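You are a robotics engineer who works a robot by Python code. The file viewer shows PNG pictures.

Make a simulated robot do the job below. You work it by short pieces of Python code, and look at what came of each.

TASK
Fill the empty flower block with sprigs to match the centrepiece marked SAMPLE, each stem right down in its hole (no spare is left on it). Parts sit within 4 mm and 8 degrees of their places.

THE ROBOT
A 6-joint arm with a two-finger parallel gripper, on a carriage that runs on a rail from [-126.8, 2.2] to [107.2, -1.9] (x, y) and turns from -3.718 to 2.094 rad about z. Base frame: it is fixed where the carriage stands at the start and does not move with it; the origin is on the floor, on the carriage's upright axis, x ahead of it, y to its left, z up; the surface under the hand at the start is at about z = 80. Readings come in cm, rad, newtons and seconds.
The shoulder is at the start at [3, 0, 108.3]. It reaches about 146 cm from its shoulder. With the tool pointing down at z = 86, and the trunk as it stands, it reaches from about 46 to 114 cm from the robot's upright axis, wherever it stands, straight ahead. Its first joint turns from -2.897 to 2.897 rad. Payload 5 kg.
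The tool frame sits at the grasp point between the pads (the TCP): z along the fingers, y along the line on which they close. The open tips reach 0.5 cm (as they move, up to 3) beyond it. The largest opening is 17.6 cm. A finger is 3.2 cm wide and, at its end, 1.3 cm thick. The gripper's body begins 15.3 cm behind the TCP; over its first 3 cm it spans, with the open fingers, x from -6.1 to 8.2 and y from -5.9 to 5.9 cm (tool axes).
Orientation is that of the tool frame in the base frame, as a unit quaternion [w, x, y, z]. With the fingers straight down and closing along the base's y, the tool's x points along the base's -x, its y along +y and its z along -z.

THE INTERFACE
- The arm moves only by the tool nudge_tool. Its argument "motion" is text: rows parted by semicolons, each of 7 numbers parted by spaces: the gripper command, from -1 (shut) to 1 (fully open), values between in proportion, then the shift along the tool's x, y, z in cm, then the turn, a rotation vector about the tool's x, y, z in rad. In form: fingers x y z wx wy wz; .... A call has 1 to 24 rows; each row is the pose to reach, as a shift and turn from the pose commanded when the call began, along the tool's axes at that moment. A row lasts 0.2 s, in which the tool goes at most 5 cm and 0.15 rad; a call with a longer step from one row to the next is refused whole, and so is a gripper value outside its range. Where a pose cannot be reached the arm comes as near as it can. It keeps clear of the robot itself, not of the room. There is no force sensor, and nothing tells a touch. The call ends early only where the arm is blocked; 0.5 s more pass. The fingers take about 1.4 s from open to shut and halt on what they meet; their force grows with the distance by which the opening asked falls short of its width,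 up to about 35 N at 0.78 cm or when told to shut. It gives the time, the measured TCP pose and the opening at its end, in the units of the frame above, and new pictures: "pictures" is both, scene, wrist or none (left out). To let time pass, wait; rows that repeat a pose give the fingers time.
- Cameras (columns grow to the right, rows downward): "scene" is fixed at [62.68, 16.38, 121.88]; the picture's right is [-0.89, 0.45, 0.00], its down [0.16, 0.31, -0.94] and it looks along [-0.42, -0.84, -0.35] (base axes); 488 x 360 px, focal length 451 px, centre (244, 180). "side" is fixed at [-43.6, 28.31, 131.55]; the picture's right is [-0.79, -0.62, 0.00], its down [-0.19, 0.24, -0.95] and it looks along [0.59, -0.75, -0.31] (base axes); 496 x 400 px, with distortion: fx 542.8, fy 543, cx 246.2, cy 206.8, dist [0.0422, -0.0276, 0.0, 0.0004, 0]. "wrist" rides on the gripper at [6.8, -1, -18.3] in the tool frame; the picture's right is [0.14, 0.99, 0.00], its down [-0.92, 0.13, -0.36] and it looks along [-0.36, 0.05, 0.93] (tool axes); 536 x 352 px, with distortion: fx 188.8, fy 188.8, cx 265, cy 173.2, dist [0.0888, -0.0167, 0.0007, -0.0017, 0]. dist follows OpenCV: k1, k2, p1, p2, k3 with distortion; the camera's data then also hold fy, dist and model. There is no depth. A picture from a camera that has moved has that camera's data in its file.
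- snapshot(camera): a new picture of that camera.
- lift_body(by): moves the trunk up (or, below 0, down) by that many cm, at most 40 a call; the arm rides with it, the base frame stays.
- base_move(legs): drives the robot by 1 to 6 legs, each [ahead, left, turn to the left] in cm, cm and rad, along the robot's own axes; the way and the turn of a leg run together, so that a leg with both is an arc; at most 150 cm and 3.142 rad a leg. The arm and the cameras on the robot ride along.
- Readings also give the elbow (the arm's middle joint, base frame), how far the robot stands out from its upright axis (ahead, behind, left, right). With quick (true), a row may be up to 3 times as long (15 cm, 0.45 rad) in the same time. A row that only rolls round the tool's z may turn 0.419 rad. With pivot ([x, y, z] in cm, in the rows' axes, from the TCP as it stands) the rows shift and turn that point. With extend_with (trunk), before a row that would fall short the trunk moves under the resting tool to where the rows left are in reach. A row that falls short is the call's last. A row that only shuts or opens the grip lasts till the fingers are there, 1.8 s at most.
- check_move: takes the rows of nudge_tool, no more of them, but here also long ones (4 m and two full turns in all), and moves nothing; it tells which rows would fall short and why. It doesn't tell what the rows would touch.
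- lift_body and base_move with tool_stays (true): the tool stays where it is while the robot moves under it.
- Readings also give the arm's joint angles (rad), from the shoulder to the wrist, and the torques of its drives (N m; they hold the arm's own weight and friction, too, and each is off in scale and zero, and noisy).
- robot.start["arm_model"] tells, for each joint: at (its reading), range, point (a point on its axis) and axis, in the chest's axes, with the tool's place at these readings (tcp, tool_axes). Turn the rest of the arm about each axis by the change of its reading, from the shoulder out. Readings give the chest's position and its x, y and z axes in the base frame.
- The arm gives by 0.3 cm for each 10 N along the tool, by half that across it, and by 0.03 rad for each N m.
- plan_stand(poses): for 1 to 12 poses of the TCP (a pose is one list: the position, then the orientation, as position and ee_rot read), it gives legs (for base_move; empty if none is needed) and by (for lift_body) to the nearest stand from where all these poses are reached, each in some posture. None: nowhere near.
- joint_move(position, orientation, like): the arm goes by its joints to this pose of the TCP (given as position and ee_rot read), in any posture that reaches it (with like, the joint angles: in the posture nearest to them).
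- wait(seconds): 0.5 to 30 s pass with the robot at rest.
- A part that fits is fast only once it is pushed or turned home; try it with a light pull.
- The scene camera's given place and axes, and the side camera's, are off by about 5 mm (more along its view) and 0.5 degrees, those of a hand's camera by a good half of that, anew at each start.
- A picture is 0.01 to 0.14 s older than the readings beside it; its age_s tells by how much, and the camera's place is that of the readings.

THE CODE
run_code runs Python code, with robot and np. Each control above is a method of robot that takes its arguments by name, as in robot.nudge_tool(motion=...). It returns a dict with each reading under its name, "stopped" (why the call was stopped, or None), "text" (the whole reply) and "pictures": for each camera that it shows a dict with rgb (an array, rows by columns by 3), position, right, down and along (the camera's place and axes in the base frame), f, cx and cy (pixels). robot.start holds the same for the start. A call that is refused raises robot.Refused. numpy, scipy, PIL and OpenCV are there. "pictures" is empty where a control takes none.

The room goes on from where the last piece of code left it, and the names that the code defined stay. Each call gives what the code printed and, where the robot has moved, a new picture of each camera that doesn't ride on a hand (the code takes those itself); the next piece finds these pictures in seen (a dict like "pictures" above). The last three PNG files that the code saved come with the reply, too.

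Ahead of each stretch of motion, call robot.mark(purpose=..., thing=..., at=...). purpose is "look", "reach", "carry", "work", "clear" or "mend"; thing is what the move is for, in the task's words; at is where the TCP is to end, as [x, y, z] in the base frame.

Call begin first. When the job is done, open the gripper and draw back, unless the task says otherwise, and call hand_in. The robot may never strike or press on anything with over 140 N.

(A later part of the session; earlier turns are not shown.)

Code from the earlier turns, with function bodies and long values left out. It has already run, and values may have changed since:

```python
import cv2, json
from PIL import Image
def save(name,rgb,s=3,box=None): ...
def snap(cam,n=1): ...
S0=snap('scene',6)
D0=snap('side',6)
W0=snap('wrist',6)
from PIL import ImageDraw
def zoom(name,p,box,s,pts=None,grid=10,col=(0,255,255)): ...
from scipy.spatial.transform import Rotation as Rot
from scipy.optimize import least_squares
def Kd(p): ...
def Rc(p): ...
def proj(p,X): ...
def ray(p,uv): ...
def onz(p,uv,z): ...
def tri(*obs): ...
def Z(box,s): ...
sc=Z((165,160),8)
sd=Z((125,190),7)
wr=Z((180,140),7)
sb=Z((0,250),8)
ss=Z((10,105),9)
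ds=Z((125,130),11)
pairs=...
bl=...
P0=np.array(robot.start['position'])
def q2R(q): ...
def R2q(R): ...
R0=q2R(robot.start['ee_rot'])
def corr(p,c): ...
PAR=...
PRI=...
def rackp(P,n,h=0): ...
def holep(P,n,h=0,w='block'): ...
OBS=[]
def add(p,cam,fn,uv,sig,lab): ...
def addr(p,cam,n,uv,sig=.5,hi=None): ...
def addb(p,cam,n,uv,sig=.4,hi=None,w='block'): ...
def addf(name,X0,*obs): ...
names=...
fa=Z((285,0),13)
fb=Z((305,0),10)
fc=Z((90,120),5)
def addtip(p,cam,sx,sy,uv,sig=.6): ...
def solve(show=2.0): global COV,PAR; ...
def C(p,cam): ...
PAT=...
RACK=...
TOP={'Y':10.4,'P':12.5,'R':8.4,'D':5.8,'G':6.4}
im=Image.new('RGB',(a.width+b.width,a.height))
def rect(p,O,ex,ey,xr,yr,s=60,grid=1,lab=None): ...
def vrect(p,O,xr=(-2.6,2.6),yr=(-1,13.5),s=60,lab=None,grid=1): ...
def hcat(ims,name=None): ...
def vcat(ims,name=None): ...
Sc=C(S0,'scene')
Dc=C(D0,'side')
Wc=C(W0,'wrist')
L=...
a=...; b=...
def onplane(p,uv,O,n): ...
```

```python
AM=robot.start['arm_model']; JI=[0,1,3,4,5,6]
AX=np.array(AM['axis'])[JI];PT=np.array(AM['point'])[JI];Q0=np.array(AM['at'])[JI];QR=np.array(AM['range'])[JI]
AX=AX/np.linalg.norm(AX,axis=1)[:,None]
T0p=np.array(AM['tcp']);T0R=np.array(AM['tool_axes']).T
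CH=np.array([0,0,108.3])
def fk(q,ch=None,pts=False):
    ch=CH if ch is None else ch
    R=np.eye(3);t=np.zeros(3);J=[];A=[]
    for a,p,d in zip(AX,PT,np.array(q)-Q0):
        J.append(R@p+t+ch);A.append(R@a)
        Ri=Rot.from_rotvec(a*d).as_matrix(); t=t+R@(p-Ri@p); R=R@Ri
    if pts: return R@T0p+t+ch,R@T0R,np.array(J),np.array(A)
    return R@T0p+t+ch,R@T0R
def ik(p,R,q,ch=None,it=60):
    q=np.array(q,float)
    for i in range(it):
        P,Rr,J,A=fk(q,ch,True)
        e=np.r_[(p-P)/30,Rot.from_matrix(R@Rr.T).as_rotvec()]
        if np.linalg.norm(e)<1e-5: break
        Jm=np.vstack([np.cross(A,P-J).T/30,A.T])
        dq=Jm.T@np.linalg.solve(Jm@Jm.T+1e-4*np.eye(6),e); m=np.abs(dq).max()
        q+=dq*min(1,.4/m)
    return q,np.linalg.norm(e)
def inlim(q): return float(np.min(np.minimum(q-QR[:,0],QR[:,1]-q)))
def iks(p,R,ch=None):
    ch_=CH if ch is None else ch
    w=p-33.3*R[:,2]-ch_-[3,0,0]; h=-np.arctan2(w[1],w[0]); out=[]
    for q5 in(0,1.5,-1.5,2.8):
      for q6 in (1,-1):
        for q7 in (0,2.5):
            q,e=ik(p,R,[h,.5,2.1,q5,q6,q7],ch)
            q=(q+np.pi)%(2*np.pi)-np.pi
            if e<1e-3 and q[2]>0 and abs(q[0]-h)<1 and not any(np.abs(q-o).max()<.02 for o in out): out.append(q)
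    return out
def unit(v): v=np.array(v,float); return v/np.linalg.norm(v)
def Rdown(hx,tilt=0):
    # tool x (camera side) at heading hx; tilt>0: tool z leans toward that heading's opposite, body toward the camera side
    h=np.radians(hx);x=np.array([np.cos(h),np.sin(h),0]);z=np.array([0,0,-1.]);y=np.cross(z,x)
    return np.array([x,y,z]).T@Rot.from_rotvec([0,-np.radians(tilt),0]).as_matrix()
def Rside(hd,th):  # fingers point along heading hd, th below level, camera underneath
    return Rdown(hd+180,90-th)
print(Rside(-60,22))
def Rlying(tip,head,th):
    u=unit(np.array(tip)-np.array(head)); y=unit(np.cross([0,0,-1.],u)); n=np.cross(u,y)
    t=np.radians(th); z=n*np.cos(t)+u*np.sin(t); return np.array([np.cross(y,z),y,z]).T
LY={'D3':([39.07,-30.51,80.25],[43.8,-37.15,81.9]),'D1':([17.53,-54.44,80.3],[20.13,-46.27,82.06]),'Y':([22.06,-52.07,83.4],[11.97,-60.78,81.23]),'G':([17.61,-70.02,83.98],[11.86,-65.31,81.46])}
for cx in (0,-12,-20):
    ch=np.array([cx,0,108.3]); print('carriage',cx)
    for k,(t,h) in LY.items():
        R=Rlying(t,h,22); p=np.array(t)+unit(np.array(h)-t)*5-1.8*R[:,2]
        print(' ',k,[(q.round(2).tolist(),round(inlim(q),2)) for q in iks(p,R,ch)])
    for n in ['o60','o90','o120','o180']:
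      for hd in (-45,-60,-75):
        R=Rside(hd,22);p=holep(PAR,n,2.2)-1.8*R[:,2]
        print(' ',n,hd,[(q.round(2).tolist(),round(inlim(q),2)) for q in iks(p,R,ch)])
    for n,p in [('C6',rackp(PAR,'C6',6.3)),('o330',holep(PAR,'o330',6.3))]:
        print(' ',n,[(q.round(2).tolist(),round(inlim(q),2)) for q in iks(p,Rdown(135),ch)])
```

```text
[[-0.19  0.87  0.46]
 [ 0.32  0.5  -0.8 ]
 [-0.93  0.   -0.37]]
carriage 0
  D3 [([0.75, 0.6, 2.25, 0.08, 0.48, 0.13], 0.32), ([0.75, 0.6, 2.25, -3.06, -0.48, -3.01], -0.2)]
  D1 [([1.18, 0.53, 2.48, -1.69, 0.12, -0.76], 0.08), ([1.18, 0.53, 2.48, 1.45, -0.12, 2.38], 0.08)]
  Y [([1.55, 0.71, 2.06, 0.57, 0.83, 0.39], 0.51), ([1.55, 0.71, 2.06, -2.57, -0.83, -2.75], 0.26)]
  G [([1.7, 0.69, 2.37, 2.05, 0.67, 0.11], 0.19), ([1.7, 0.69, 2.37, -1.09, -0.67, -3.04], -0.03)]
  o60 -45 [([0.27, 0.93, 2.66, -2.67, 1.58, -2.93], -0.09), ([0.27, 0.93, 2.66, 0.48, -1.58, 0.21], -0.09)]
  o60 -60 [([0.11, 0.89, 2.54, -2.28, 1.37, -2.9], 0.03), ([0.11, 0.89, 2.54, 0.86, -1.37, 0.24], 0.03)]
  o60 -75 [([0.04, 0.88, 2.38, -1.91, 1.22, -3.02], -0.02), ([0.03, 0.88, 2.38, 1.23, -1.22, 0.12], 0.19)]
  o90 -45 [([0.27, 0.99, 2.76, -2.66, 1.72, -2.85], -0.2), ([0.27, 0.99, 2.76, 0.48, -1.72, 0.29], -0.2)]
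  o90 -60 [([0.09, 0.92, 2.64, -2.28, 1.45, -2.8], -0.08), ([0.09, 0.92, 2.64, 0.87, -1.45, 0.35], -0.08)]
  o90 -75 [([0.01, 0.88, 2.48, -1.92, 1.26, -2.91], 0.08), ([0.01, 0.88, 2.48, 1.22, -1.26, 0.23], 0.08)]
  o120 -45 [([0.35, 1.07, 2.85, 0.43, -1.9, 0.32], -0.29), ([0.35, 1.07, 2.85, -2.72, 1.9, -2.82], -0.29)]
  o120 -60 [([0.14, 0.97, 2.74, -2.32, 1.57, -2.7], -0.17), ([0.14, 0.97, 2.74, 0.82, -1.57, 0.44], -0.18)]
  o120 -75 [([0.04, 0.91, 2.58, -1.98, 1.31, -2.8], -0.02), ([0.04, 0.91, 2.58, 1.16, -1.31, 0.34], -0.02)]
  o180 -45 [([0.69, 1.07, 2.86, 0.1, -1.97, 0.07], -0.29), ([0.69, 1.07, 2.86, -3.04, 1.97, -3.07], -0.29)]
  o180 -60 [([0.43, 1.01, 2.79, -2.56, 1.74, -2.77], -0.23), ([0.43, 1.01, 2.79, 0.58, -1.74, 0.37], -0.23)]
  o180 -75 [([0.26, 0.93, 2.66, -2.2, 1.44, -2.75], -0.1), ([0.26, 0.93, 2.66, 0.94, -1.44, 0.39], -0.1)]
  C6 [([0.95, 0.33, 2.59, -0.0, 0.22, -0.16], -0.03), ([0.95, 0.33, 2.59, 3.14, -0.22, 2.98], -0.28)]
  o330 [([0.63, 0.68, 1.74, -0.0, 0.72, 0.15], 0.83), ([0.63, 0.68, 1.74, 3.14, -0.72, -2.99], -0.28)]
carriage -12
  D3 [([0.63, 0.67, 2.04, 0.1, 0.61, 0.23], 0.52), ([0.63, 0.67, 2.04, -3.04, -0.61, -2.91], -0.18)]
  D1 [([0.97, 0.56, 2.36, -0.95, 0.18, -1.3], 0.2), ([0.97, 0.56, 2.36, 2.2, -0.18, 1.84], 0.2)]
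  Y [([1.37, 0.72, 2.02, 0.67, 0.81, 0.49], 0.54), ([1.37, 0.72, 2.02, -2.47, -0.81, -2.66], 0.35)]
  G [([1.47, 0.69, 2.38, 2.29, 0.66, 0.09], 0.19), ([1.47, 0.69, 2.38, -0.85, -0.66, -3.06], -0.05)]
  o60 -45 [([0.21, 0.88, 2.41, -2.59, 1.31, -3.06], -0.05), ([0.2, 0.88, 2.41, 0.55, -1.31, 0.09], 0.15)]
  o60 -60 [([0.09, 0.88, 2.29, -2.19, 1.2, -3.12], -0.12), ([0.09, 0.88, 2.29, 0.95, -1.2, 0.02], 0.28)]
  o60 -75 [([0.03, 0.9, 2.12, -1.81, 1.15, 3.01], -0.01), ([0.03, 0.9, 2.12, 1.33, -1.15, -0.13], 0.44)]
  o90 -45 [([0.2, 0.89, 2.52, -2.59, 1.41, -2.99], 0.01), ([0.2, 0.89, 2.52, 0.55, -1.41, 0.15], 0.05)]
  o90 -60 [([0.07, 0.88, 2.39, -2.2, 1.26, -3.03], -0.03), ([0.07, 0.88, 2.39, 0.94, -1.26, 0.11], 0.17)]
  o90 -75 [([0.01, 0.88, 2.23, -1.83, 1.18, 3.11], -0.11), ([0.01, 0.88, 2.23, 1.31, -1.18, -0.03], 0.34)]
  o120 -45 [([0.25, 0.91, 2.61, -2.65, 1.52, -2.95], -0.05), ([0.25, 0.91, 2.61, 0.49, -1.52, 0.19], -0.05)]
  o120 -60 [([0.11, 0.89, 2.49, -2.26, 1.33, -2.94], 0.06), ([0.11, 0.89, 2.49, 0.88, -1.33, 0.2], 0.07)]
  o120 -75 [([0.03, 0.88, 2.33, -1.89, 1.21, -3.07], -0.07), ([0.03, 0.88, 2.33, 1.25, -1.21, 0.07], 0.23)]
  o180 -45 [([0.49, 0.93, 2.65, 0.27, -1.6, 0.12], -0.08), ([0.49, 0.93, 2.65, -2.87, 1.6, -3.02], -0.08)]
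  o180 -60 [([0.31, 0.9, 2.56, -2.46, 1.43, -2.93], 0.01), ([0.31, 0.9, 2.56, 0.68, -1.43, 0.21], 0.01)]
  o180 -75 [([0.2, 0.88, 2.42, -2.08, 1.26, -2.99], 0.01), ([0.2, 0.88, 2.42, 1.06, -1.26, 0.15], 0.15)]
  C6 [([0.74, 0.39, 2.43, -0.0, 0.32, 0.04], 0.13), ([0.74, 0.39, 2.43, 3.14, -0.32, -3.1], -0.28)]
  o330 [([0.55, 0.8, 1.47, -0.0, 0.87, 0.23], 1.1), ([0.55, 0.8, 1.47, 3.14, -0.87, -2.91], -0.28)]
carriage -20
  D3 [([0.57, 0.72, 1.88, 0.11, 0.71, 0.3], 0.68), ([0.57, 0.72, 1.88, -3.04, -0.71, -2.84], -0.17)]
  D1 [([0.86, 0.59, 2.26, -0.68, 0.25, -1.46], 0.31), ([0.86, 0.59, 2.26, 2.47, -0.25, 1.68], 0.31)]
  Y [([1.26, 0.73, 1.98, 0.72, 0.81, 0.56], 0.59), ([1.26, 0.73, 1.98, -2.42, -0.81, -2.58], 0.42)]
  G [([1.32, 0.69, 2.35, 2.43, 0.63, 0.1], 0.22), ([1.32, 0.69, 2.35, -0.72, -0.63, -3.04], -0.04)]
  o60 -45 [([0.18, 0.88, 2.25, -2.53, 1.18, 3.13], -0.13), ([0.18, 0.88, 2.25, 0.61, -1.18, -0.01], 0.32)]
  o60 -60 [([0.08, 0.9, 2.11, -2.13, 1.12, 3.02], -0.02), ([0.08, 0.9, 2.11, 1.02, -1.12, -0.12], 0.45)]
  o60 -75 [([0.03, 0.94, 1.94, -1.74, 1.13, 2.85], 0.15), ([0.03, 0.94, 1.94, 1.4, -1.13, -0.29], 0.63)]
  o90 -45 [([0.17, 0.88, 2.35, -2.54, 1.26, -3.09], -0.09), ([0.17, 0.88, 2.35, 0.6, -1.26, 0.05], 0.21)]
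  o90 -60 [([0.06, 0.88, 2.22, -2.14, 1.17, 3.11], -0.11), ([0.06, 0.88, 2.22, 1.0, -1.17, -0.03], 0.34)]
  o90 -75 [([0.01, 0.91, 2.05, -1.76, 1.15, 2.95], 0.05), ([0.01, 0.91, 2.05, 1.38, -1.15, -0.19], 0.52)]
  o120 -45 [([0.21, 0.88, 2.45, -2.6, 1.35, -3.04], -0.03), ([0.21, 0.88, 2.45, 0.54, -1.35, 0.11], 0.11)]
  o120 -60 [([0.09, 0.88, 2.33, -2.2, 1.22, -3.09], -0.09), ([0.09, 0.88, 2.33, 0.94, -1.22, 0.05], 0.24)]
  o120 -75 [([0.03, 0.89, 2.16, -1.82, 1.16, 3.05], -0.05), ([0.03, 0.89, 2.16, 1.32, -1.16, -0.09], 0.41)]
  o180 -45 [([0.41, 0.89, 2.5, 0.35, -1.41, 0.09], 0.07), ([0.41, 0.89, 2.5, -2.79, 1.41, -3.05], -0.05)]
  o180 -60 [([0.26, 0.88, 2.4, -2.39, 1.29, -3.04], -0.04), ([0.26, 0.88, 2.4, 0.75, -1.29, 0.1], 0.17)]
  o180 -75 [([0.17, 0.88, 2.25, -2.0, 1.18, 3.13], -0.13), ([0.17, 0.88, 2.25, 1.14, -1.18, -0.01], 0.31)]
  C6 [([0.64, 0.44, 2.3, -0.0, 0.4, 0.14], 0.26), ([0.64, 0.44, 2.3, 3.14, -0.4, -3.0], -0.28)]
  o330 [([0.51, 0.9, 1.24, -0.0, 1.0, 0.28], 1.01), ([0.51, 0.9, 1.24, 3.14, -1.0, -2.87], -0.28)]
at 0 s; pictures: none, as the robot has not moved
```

```python
from scipy.spatial.transform import Slerp
PROF={'Y':[(0,-3),(.3,-3),(.4,0),(.4,2.7),(.22,3),(.22,5),(1.3,5.1),(1.68,6.2),(1.45,7.6),(.35,10.4),(0,10.45)],
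'P':[(0,-3),(.3,-3),(.4,0),(.4,2.7),(.22,3),(.22,6.9),(.6,7),(.8,8.2),(.25,12.5),(0,12.55)],
'R':[(0,-3),(.3,-3),(.4,0),(.4,2.7),(.22,3),(.22,5.8),(1.0,6.1),(1.38,7),(1.38,7.8),(.9,8.5),(0,8.7)],
'D':[(0,-3),(.3,-3),(.4,0),(.4,2.7),(.22,3),(.22,5.3),(2.05,5.45),(2.05,6),(0,6.1)],
'G':[(0,-3),(.3,-3),(.4,0),(.4,2.7),(.22,3),(.22,3.3),(1.5,3.3),(1.8,4.1),(1.0,6.5),(0,6.8)]}
def sd_sprig(X,t,O,ax=(0,0,1.)):
    d=X-O; h=d@np.array(ax); r=np.sqrt(np.maximum((d*d).sum(1)-h*h,0)); P=np.array(PROF[t],float); Q=np.stack([r,h],1)
    best=np.full(len(X),1e9)
    for a,b in zip(P[:-1],P[1:]):
        e=b-a; s=np.clip((Q-a)@e/(e@e),0,1); best=np.minimum(best,np.linalg.norm(Q-a-s[:,None]*e,axis=1))
    ins=(h>P[0,1])&(h<P[-1,1])&(r<np.interp(h,P[:,1]+np.arange(len(P))*1e-6,P[:,0]))
    return np.where(ins,-best,best)
def sd_box(X,c,hs,yaw=0):
    d=(X-c)@Rot.from_euler('z',yaw).as_matrix(); q=np.abs(d)-hs
    return np.linalg.norm(np.maximum(q,0),axis=1)+np.minimum(q.max(1),0)
def sd_cyl(X,c,r,z0,z1):
    q=np.stack([np.linalg.norm(X[:,:2]-c[:2],axis=1)-r,np.abs(X[:,2]-(z0+z1)/2)-(z1-z0)/2],1)
    return np.linalg.norm(np.maximum(q,0),axis=1)+np.minimum(q.max(1),0)
def ztip(w):
    s=(w/2+1.55-4.0)/9.4; return 3.0-9.4*(1-np.sqrt(1-s*s))
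def boxpts(x,y,z,st=1.):
    g=[np.linspace(a,b,max(2,int(abs(b-a)/st)+2)) for a,b in (x,y,z)]; G=np.stack(np.meshgrid(*g,indexing='ij'),-1)
    m=np.ones(G.shape[:3],bool); m[1:-1,1:-1,1:-1]=False; return G[m]
BODY=np.vstack([boxpts((-6.1,6.1),(-5.9,5.9),(-33,-15.3),1.5),boxpts((5,9.6),(-4,3),(-23,-16.5),1.)])
def hand(w):
    zt=ztip(w);out=[]
    for s in np.arange(0,18.1,.4):
        if s<=10.8: y0=w/2;t=np.interp(s,[0,3.2,3.6,11],[1.3,1.9,2.65,2.75])
        else: y0=np.interp(s,[10.8,18],[w/2,2.4]);t=3.0
        hw=1.6 if s<3.2 else 1.7
        for x in np.linspace(-hw,hw,9):
            for y in (np.linspace(y0,y0+t,5) if (abs(x)==hw or s==0) else (y0,y0+t)): out+=[(x,y,zt-s),(x,-y,zt-s)]
    return np.vstack([np.array(out),BODY])
_H={}
def handpts(w):
    k=round(w,1)
    if k not in _H: _H[k]=hand(k)
    return _H[k]
INRACK=dict(RACK); INBLOCK={}; LYING={k:(k[0],np.array(v[0],float),np.array(v[1],float)) for k,v in LY.items()}; LYING['D2']=('D',np.array([21.93,-31.82,80.3]),np.array([22.07,-40.25,81.8]))
def clear(X,skip=(),inrack=None,inblock=None,n=3,lying=None):
    inrack=INRACK if inrack is None else inrack; inblock=INBLOCK if inblock is None else inblock; lying=LYING if lying is None else lying
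    r=PAR['rack'];b=PAR['block'];s=PAR['sample'];D={}
    D['table']=sd_box(X,[0,-56,78],np.array([120,31,2.05])); D['wall']=X[:,1]+84.5
    D['rack']=sd_box(X,[r[0],r[1],(r[2]+80)/2],np.array([7.45,17.9,(r[2]-80)/2]),r[3]); D['block']=sd_cyl(X,b,11.7,80,b[2])
    D['ped']=sd_box(X,[s[0],s[1],84.4],np.array([12.5,12.5,4.4]),s[3]); D['sample']=sd_cyl(X,s,11.7,88,s[2])
    D['cal']=sd_box(X,[-22,-50,90],np.array([15.5,24,10])); D['pad']=sd_box(X,[3,-37.5,80.4],np.array([10.2,9.5,.6]))
    D['pin1']=sd_cyl(X,np.array([10.8,-42]),.3,80,87.5);D['pin2']=sd_cyl(X,np.array([11,-33.8]),.3,80,87.5)
    D['nut1']=sd_cyl(X,PAR['nut1'],.8,80,81);D['bar']=sd_box(X,[4.7,-51.1,80.4],np.array([7.4,1.2,.5]))
    out={k:v.min() for k,v in D.items() if k not in skip}
    items=[(k,t,rackp(PAR,k),(0,0,1.)) for k,t in inrack.items()]+[(k,t,holep(PAR,k),(0,0,1.)) for k,t in inblock.items()]+[('S'+k,t,holep(PAR,k,0,'sample'),(0,0,1.)) for k,t in PAT.items()]
    items+=[(k,t,tip+3*unit(h-tip),unit(h-tip)) for k,(t,tip,h) in lying.items()]
    for k,t,O,ax in items:
        if k in skip: continue
        m=np.linalg.norm(X-(O+5*np.array(ax)),axis=1)<12
        if m.any(): out[k]=sd_sprig(X[m],t,O,ax).min()
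    return [(k,round(float(v),2)) for k,v in sorted(out.items(),key=lambda kv:kv[1])[:n]]
def hclear(p,R,w,**k): return clear(handpts(w)@R.T+p,**k)
GR={'G':(3.3,4.6),'Y':(5.3,4.3),'R':(6.4,3.7),'P':(7.4,2.8),'D':(4.9,5.0)}  # tip height over the surface, opening on the way down
def toppose(O,t,hx,off=0,tilt=0):
    R=Rdown(hx,tilt); return O+[0,0,GR[t][0]]-ztip(GR[t][1]-1)*R[:,2]-off*R[:,0],R
for n,t in RACK.items():
    print(n,t,[(hx,hclear(*toppose(rackp(PAR,n),t,hx),GR[t][1],skip=(n,),n=1)[0]) for hx in (44,89,134,179)])
```

```text
A0 Y [(44, ('B0', 0.62)), (89, ('B0', 0.3)), (134, ('B0', 0.64)), (179, ('A1', -0.1))]
A1 R [(44, ('A2', 0.36)), (89, ('B1', 0.38)), (134, ('A2', 0.36)), (179, ('A0', 0.15))]
A2 D [(44, ('B2', 0.65)), (89, ('B2', -0.5)), (134, ('A1', 0.66)), (179, ('A3', -0.72))]
A3 P [(44, ('B3', 0.77)), (89, ('B3', 0.94)), (134, ('B3', 0.78)), (179, ('A2', 1.4))]
A4 G [(44, ('B4', 0.26)), (89, ('B4', -0.34)), (134, ('B4', 0.27)), (179, ('A5', -0.56))]
A5 P [(44, ('B5', 0.77)), (89, ('B5', 0.94)), (134, ('B5', 0.78)), (179, ('A4', 1.7))]
B0 G [(44, ('A0', 0.32)), (89, ('A0', -1.32)), (134, ('A0', 0.33)), (179, ('B1', -1.15))]
B1 R [(44, ('A1', 0.7)), (89, ('A1', 0.38)), (134, ('B2', 0.7)), (179, ('B2', 0.39))]
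B2 R [(44, ('A2', 0.36)), (89, ('C2', 0.14)), (134, ('A2', 0.36)), (179, ('B3', 0.15))]
B3 Y [(44, ('B4', 0.64)), (89, ('A3', -0.33)), (134, ('B4', 0.63)), (179, ('B2', -0.1))]
B4 G [(44, ('A4', 0.26)), (89, ('C4', -1.32)), (134, ('A4', 0.27)), (179, ('B3', -1.32))]
B5 Y [(44, ('B4', 0.64)), (89, ('A5', -0.33)), (134, ('B6', 0.63)), (179, ('B6', 0.31))]
B6 G [(44, ('C6', 0.26)), (89, ('C6', -0.34)), (134, ('C6', 0.27)), (179, ('B5', -1.32))]
C2 Y [(44, ('B2', 0.68)), (89, ('B2', -0.1)), (134, ('B2', 0.7)), (179, ('B3', 2.23))]
C4 Y [(44, ('B4', 0.62)), (89, ('B4', 0.3)), (134, ('B4', 0.64)), (179, ('B3', 2.22))]
C6 G [(44, ('B6', 0.26)), (89, ('B6', -0.34)), (134, ('B6', 0.27)), (179, ('B5', 1.88))]
at 0 s; pictures: none, as the robot has not moved
```

```python
LOG=[]
def upd(r):
    global MP,MR,MW,MQ,CH
    MP=np.array(r['position']);MR=q2R(r['ee_rot']);MW=r['grip_width'];MQ=np.array(r['joint angles'])[JI];CH=np.array(r['chest position'])
    for p in r['pictures'].values(): p['tcp']=MP.copy();p['R']=MR.copy();p['w']=MW
    LOG.append({k:v for k,v in r.items() if k not in('pictures',)})
def rv(A,B): return Rot.from_matrix(A.T@B).as_rotvec()
def WP(p,R=None,w=None,v=4.6,b=0,om=.14,hold=0): return dict(p=np.array(p,float),R=R,w=w,v=v,b=b,om=om,hold=hold)
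def path(wps,p0,R0,w0):
    # rounded polyline through the waypoints -> list of (p,R,w), one per row; w applies from the start of the leg to that waypoint
    rows=[];chunk=[]
    for i,wp in enumerate(wps):
        chunk.append(wp)
        if wp['hold'] or i==len(wps)-1:
            P=[p0];Rs=[R0];Ws=[];V=[];OM=[];B=[0]
            for c in chunk:
                P.append(c['p']);Rs.append(Rs[-1] if c['R'] is None else c['R']);w0=w0 if c['w'] is None else c['w'];Ws.append(w0);V.append(c['v']);OM.append(c['om']);B.append(c['b'])
            P=np.array(P);n=len(chunk);Ls=np.linalg.norm(np.diff(P,axis=0),axis=1)
            def at(u):
                k=min(int(u),n-1);f=u-k
                return P[k]+f*(P[k+1]-P[k]),Rs[k]@Rot.from_rotvec(f*rv(Rs[k],Rs[k+1])).as_matrix()
            fa_=[0]+[min(.5,B[k]/max(Ls[k-1],1e-6)) for k in range(1,n)]+[0]; fb_=[0]+[min(.5,B[k]/max(Ls[k],1e-6)) for k in range(1,n)]+[0]
            S=[]
            for k in range(n):
                for u in np.linspace(k+fb_[k],k+1-fa_[k+1],30): S.append((*at(u),k))
                if k<n-1 and B[k+1]>0:
                    (pa,Ra),(pb,Rb)=at(k+1-fa_[k+1]),at(k+1+fb_[k+1]); ra,rb=rv(Rs[k+1],Ra),rv(Rs[k+1],Rb)
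                    for t in np.linspace(0,1,22)[1:-1]: S.append(((1-t)**2*pa+2*t*(1-t)*P[k+1]+t*t*pb,Rs[k+1]@Rot.from_rotvec((1-t)**2*ra+t*t*rb).as_matrix(),k if t<.5 else k+1))
            dp=np.array([np.linalg.norm(b[0]-a[0]) for a,b in zip(S[:-1],S[1:])]);da=np.array([np.linalg.norm(rv(a[1],b[1])) for a,b in zip(S[:-1],S[1:])])
            ds=np.maximum(dp,da*4.6/.14)
            if ds.sum()>1e-4:
                tmin=np.array([max(d/V[s[2]],a/OM[s[2]]) for d,a,s in zip(dp,da,S[1:])]); vs=np.where(ds>1e-9,ds/np.maximum(tmin,1e-12),4.6); acc=2.6;pv=.3
                for i2 in range(len(vs)): vs[i2]=pv=min(vs[i2],np.sqrt(pv*pv+2*acc*ds[i2]))
                pv=.3
                for i2 in range(len(vs))[::-1]: vs[i2]=pv=min(vs[i2],np.sqrt(pv*pv+2*acc*ds[i2]))
                T=np.r_[0,np.cumsum(ds/vs)];N=max(1,int(np.ceil(T[-1]-1e-6)))
                for t in np.linspace(0,T[-1],N+1)[1:]:
                    j=min(max(np.searchsorted(T,t)-1,0),len(S)-2);f=(t-T[j])/max(T[j+1]-T[j],1e-12);f=min(max(f,0),1)
                    rows.append((S[j][0]+f*(S[j+1][0]-S[j][0]),S[j][1]@Rot.from_rotvec(f*rv(S[j][1],S[j+1][1])).as_matrix(),Ws[S[j+1][2]]))
                rows[-1]=(P[-1],Rs[-1],Ws[-1])
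            else: rows.append((P[-1],Rs[-1],Ws[-1]))
            for _ in range(int(wp['hold'])-1): rows.append((P[-1],Rs[-1],Ws[-1]))
            p0,R0=P[-1],Rs[-1];chunk=[]
    return rows
def text(rows,p0,R0):
    return '; '.join(' '.join(f'{v:.4f}' for v in [np.clip(w/8.8-1,-1,1),*(R0.T@(p-p0)),*rv(R0,R)]) for p,R,w in rows)
def run(rows,pics='none',quiet=False):
    global CP,CR,CW
    nch=int(np.ceil(len(rows)/24)); sz=int(np.ceil(len(rows)/nch))
    for i in range(0,len(rows),sz):
        part=rows[i:i+sz]
        r=robot.nudge_tool(motion=text(part,CP,CR),pictures=pics if i+sz>=len(rows) else 'none'); upd(r)
        CP,CR,CW=part[-1][0].copy(),part[-1][1].copy(),part[-1][2]
        if not quiet: print(f"t={r['t']} rows={len(part)} at",MP,'err',MP-CP,'rot err',np.round(CR@rv(CR,MR),3).tolist(),'w',MW)
        if r['stopped']:
            print('STOPPED',r['text']); CP,CR=MP.copy(),MR.copy(); raise RuntimeError('stopped')
    return r
def plan(*wps): return path(list(wps),CP,CR,CW)
def go(*wps,pics='none'): return run(plan(*wps),pics)
def sweep(rows,skip=(),held=None,w=None,**k):
    # worst clearance of hand (and held sprig) along the rows, and the joint margin
    worst={};q=MQ.copy();lim=9;dq=0;prev=(CP,CR,CW);wn=MW
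    for p,R,ww in rows:
        for f in(.5,1):
            wn=wn+np.clip(ww-wn,-1.0,1.0) if w is None else w
            pp=prev[0]+f*(p-prev[0]);RR=prev[1]@Rot.from_rotvec(f*rv(prev[1],R)).as_matrix()
            for kk,v in clear(handpts(wn)@RR.T+pp,skip,**k): worst[kk]=min(v,worst.get(kk,99))
            if held is not None:
                for kk,v in clear(held@RR.T+pp,skip,**k): worst['held-'+kk]=min(v,worst.get('held-'+kk,99))
        q2,e=ik(p,R,q);dq=max(dq,np.abs(q2-q).max());q=q2;lim=min(lim,inlim(q));prev=(p,R,ww)
    print(len(rows),'rows; clear',sorted(worst.items(),key=lambda kv:kv[1])[:5],'joint margin %.2f step %.2f'%(lim,dq),'q end',q)
    return min(worst.values())
robot.mark(purpose='reach',thing='green sprig in the rack',at=(rackp(PAR,'C6',6.3)).tolist())
r=robot.base_move(legs=[[-20,0,0]],tool_stays=True); upd(r); print(r['text'])
```

```text
t: 4.8
position: [2.87, -63.95, 116.11]
ee_rot: [0.0, -0.001, 1.0, 0.0]
grip_width: 17.62
joint angles: [1.276, 0.311, 0.0, 1.778, 0.0, 1.052, -1.276]
joint torques: [0.15, -49.08, -4.33, -24.65, -0.81, 0.02, -0.33]
elbow: [-9.78, -22.56, 169.02]
trunk travel left (down, up): [-5.0, 30.0]
robot x, y, heading: [-19.96, 0.29, -0.003]
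stands out: [150.3, 130.2, 32.6, 76.3]
chest position: [-19.83, 0.31, 108.21]
chest axes: [[1.0, 0.002, 0.0], [-0.002, 1.0, 0.0], [0.0, 0.0, 1.0]]
at 5 s; pictures: scene, side
```

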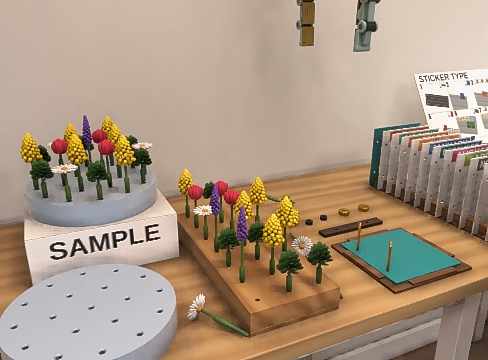

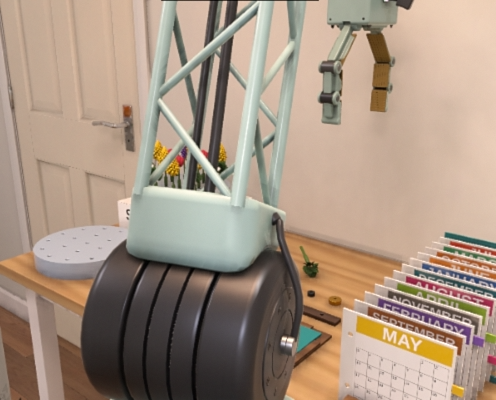

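```python
CP,CR,CW=MP.copy(),MR.copy(),17.6
D1=snap('side',6)
p,R=toppose(rackp(PAR,'C6'),'G',134)
rows=plan(WP(p+[0,0,12],R,4.6,b=5),WP(p+[0,0,7.5]))
if sweep(rows)>.5:
    robot.mark(purpose='reach',thing='green sprig in the rack',at=p.tolist())
    r=run(rows)
    def look(n=3,cams=('wrist','scene','side')):
        out=[]
        for c in cams:
            q=snap(c,n); q['tcp']=MP.copy();q['R']=MR.copy();q['w']=MW; out.append(q)
        return out
    W1,S1,D2=look(4)
    pts={n:proj(C(W1,'wrist'),holep(PAR,n)) for n in PAT}; pts.update({a+str(j):proj(C(W1,'wrist'),rackp(PAR,a+str(j))) for a in 'ABC' for j in range(7)})
    zoom('a.png',W1,(0,0,536,352),3,pts,grid=20)
    zoom('b.png',S1,(200,60,440,340),5,{'tcp':proj(C(S1,'scene'),MP)})
    zoom('c.png',D1,(25,215,135,290),12,{n:proj(C(D1,'side'),holep(PAR,n)) for n in PAT})
```

```text
11 rows; clear [('B6', 4.41), ('C6', 4.47), ('B5', 5.55), ('C4', 6.89), ('wall', 10.67)] joint margin 0.32 step 0.16 q end [ 0.65  0.33  2.25 -0.    0.57  0.15]
t=7.5 rows=11 at [ 26.17 -32.47  97.7 ] err [-0.11 -0.04 -0.03] rot err [0.0, 0.0, 0.006] w 4.53
at 7 s; pictures: scene, side, a.png, b.png, c.png
```

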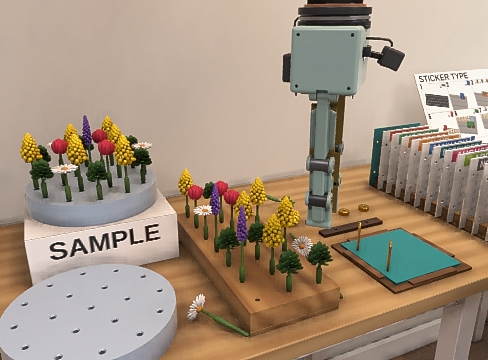

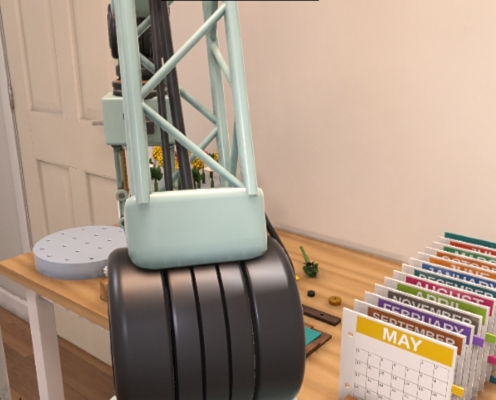

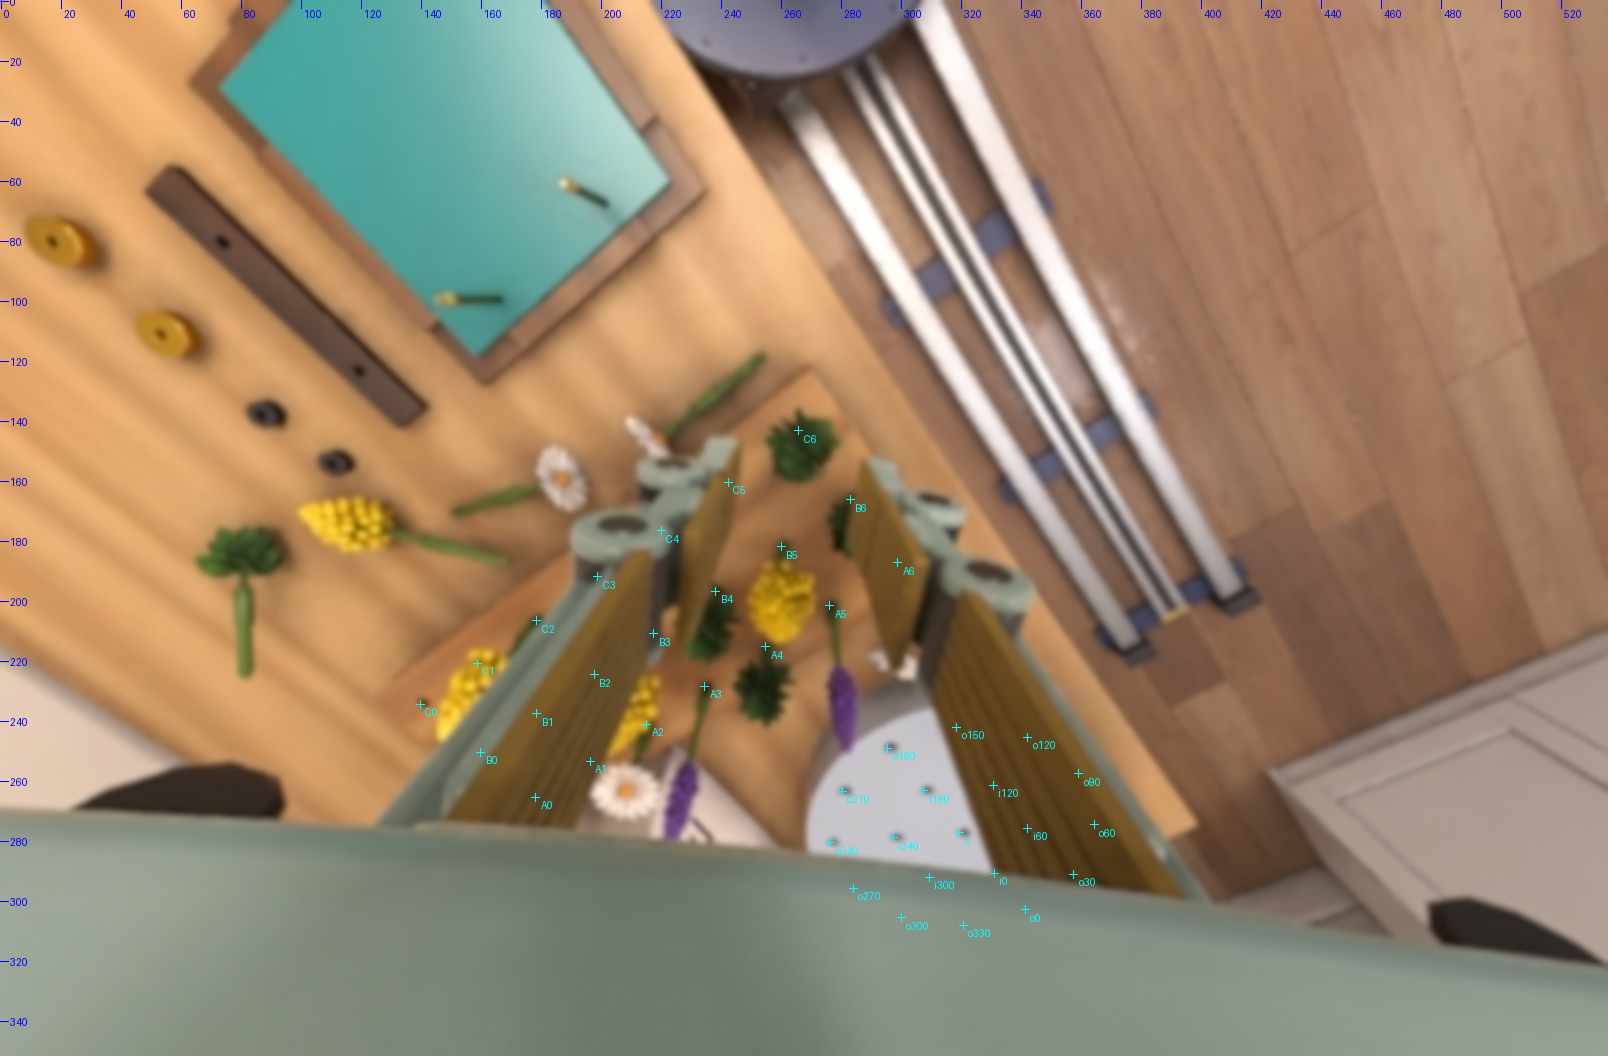

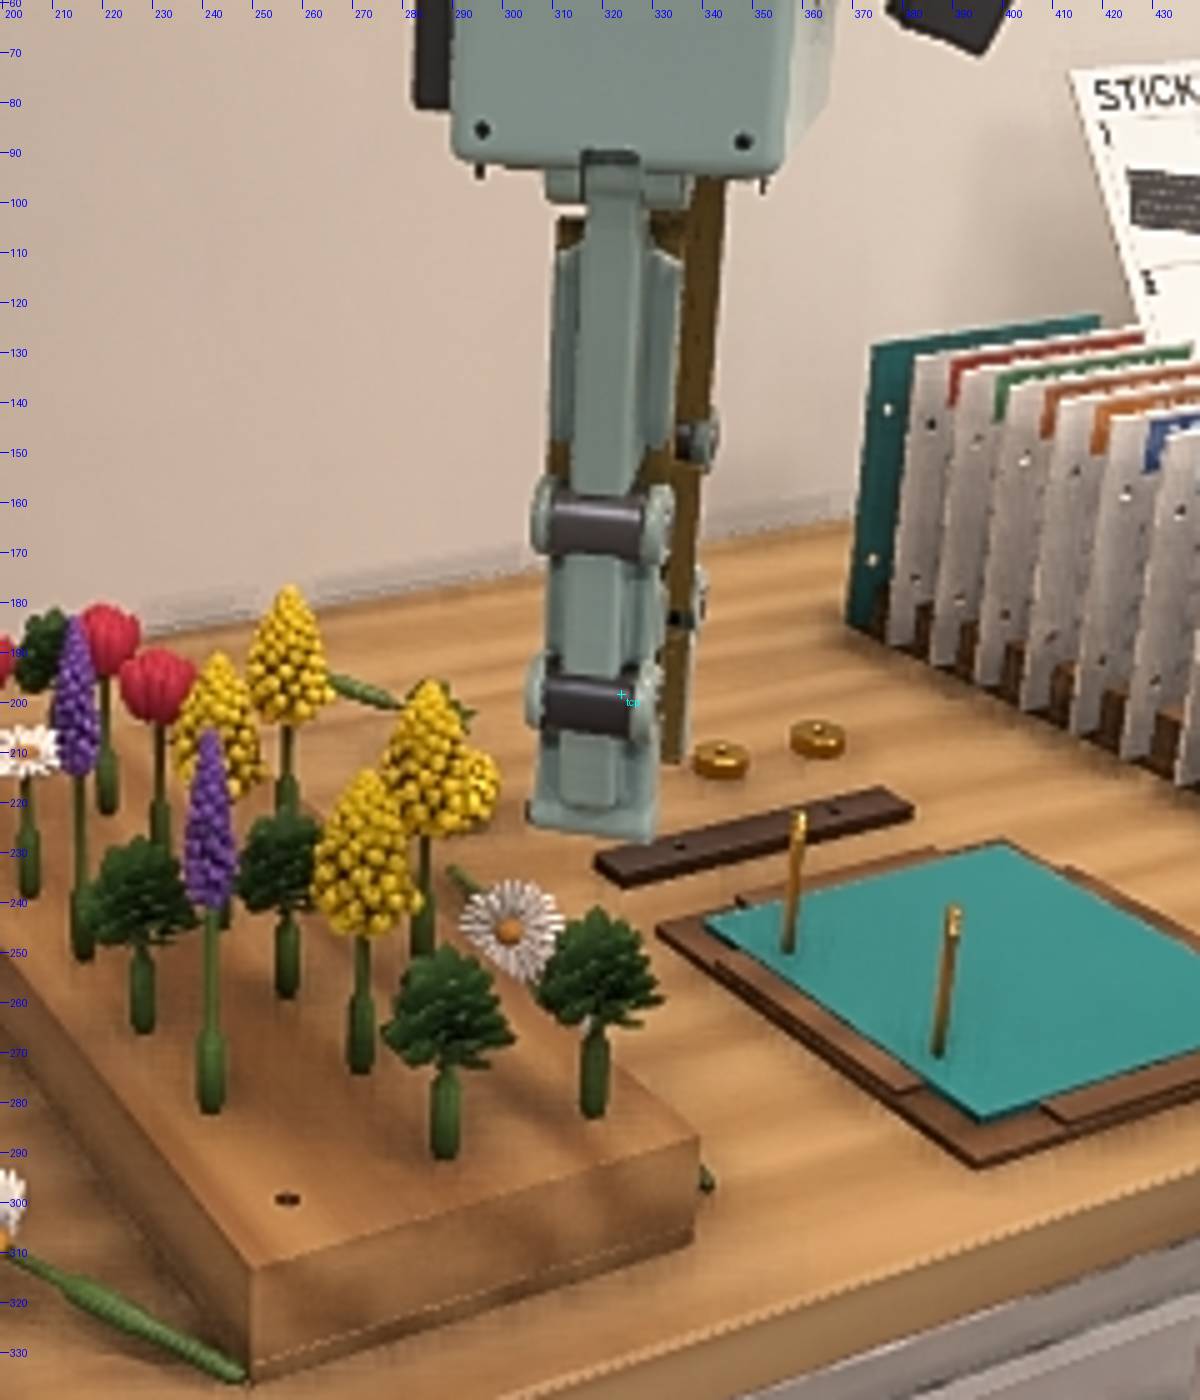

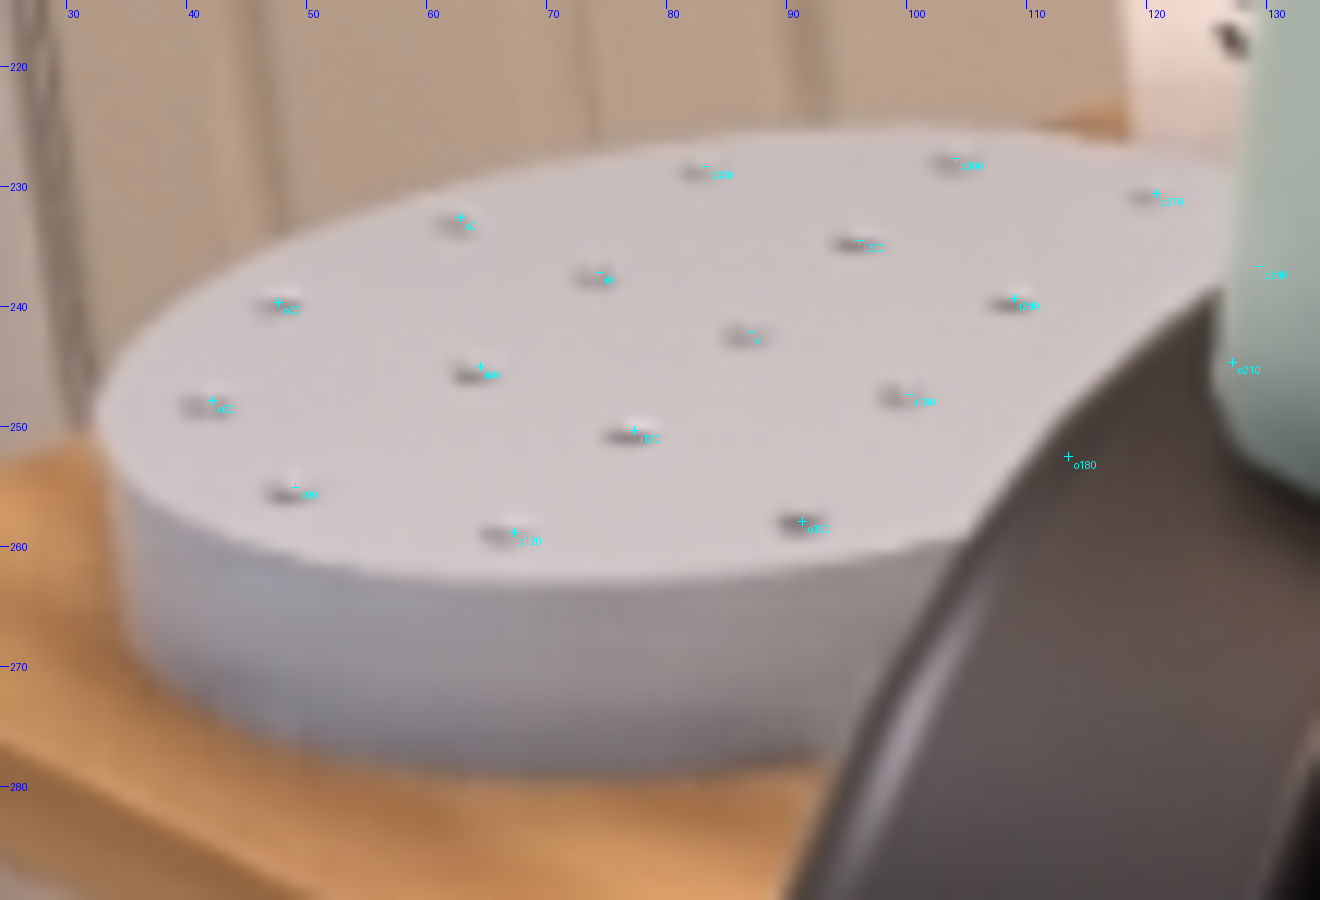

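```python
def blob(p,uv,rad=4):
    g=p['rgb'].astype(float).mean(2); uv=np.array(uv,float)
    for it in range(3):
        u0,v0=np.round(uv).astype(int); R_=rad+2
        if u0<R_ or v0<R_ or u0>=g.shape[1]-R_ or v0>=g.shape[0]-R_: return None,0
        w=g[v0-R_:v0+R_+1,u0-R_:u0+R_+1]; U,V=np.meshgrid(np.arange(u0-R_,u0+R_+1),np.arange(v0-R_,v0+R_+1)); d=np.hypot(U-uv[0],V-uv[1])
        bg=np.median(w[(d>rad)&(d<=R_)]); dk=(bg-w)*(d<=rad); m=dk.max(); k=np.clip(dk-.35*m,0,None)
        if m<8: return None,0
        uv=np.array([(k*U).sum(),(k*V).sum()])/k.sum()
    return uv,m
NJ=[0]
def jit(p):
    if 'jit' not in p:
        NJ[0]+=1;k=f'_j{NJ[0]}';p['jit']=k;PAR[k]=np.zeros(6);PRI[k]=(np.zeros(6),np.array([.04]*3+[.0012]*3))
def addholes(p,cam,names,rad=4,sig=.35):
    for n in names:
        X=holep(PAR,n) if n in PAT else rackp(PAR,n); u=proj(C(p,cam),X); b,m=blob(p,u,rad)
        print(n,None if b is None else (b-u).round(1).tolist(),round(m),end=' | ')
        if b is not None and np.linalg.norm(b-u)<3: (addb if n in PAT else addr)(p,cam,n,b,sig)
    print()
jit(W0);jit(W1)
addholes(W1,'wrist',['o180','o210','o240','i180','i240','c'])
addholes(D1,'side',['o0','o30','o60','o90','o120','o150','o270','o300','o330','i0','i60','i120','i180','i240','i300','c'],3,.4)
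w1=Z((0,0),3)
for nm,q in {'nut1':(337,462),'nut2':(266,414),'barh':(358,370)}.items(): add(W1,'wrist',(lambda P,nm=nm:P[nm]),w1(*q),.5,'W1 '+nm)
addr(W1,'wrist','A2',w1(626,791),.6,3)
addf('D1c',[20.1,-46.3,82],(S0,'scene',sc(1095,688),.5),(D0,'side',sd(702,686),.5),(W1,'wrist',w1(563,479),.5))
addf('corner',[24,-30,84],(S0,'scene',sc(1398,1016),.5),(D0,'side',sd(182,803),.5),(W1,'wrist',w1(811,367),.7))
solve()
a=zoom(None,S1,(295,185,345,235),16,{f'{sx}{sy}':proj(C(S1,'scene'),MP+MR@[1.6*sx,MW/2*sy,ztip(MW)]) for sx in(-1,1) for sy in(-1,1)})
b=zoom(None,W1,(220,125,320,225),8,{f'{sx}{sy}':proj(C(W1,'wrist'),MP+MR@[1.6*sx,MW/2*sy,ztip(MW)]) for sx in(-1,1) for sy in(-1,1)}|{'_%d'%h:proj(C(W1,'wrist'),rackp(PAR,'C6',h)) for h in (0,4,6.7)})
hcat([a,b],'a.png');print(ztip(MW))
rect(C(S1,'scene'),MP-MR[:,1]*1,MR[:,0],-MR[:,2],(-10,16),(-4,36),25,2).save('b.png')
zoom('c.png',W1,(50,105,270,235),7)
```

```text
o180 [1.2, -0.3] 81 | o210 [1.3, -0.2] 77 | o240 [1.1, -0.2] 58 | i180 [1.3, -0.1] 78 | i240 [1.3, -0.1] 67 | c [1.5, -0.0] 75 | 
o0 [-0.5, 0.7] 28 | o30 [0.3, 0.3] 45 | o60 [-0.6, 0.7] 33 | o90 [-0.7, 0.9] 55 | o120 [-1.2, 0.3] 41 | o150 [-0.3, 0.3] 70 | o270 [-1.0, 0.4] 31 | o300 [-0.4, -0.2] 32 | o330 [-1.1, -3.2] 22 | i0 [-0.4, 0.7] 33 | i60 [-0.8, 0.9] 51 | i120 [-0.5, 0.6] 59 | i180 [-1.1, 0.4] 41 | i240 [-0.3, 0.7] 57 | i300 [-0.4, 0.5] 52 | c [-0.7, 0.6] 35 | 
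rms 0.48997342755953455
   side rack A5 1 [-1.27 -0.69]
   side block o30 None [-0.94  0.18]
scene [-0.116, -0.485, 0.19, -0.006, 0.008, 0.001] [0.225, 0.181, 0.242, 0.001, 0.002, 0.001]
side [0.014, 0.424, -0.334, 0.002, -0.003, -0.001] [0.256, 0.219, 0.259, 0.002, 0.002, 0.002]
wrist [-0.234, -0.126, -0.014, 0.008, -0.003, 0.003] [0.083, 0.083, 0.117, 0.002, 0.002, 0.002]
rack [31.282, -47.985, 83.876, -0.018, 5.195, 5.206] [0.088, 0.08, 0.143, 0.003, 0.026, 0.017]
block [58.425, -41.432, 83.722, -0.017, 5.013, 9.815] [0.149, 0.114, 0.164, 0.002, 0.023, 0.033]
sample [52.986, -68.871, 92.735, -0.03] [0.135, 0.121, 0.144, 0.005]
H [10.463, 12.624, 7.308, 5.806] [0.053, 0.067, 0.082, 0.065]
tipz [0.498] [0.095]
nut1 [11.262, -56.993, 80.337] [0.082, 0.098, 0.153]
nut2 [7.105, -57.572, 80.311] [0.082, 0.097, 0.151]
barh [8.712, -51.06, 80.746] [0.083, 0.097, 0.151]
D1c [20.214, -46.159, 81.981] [0.093, 0.111, 0.166]
corner [24.044, -29.936, 83.828] [0.112, 0.114, 0.162]
2.998179344958256
at 7 s; pictures: a.png, b.png, c.png
```

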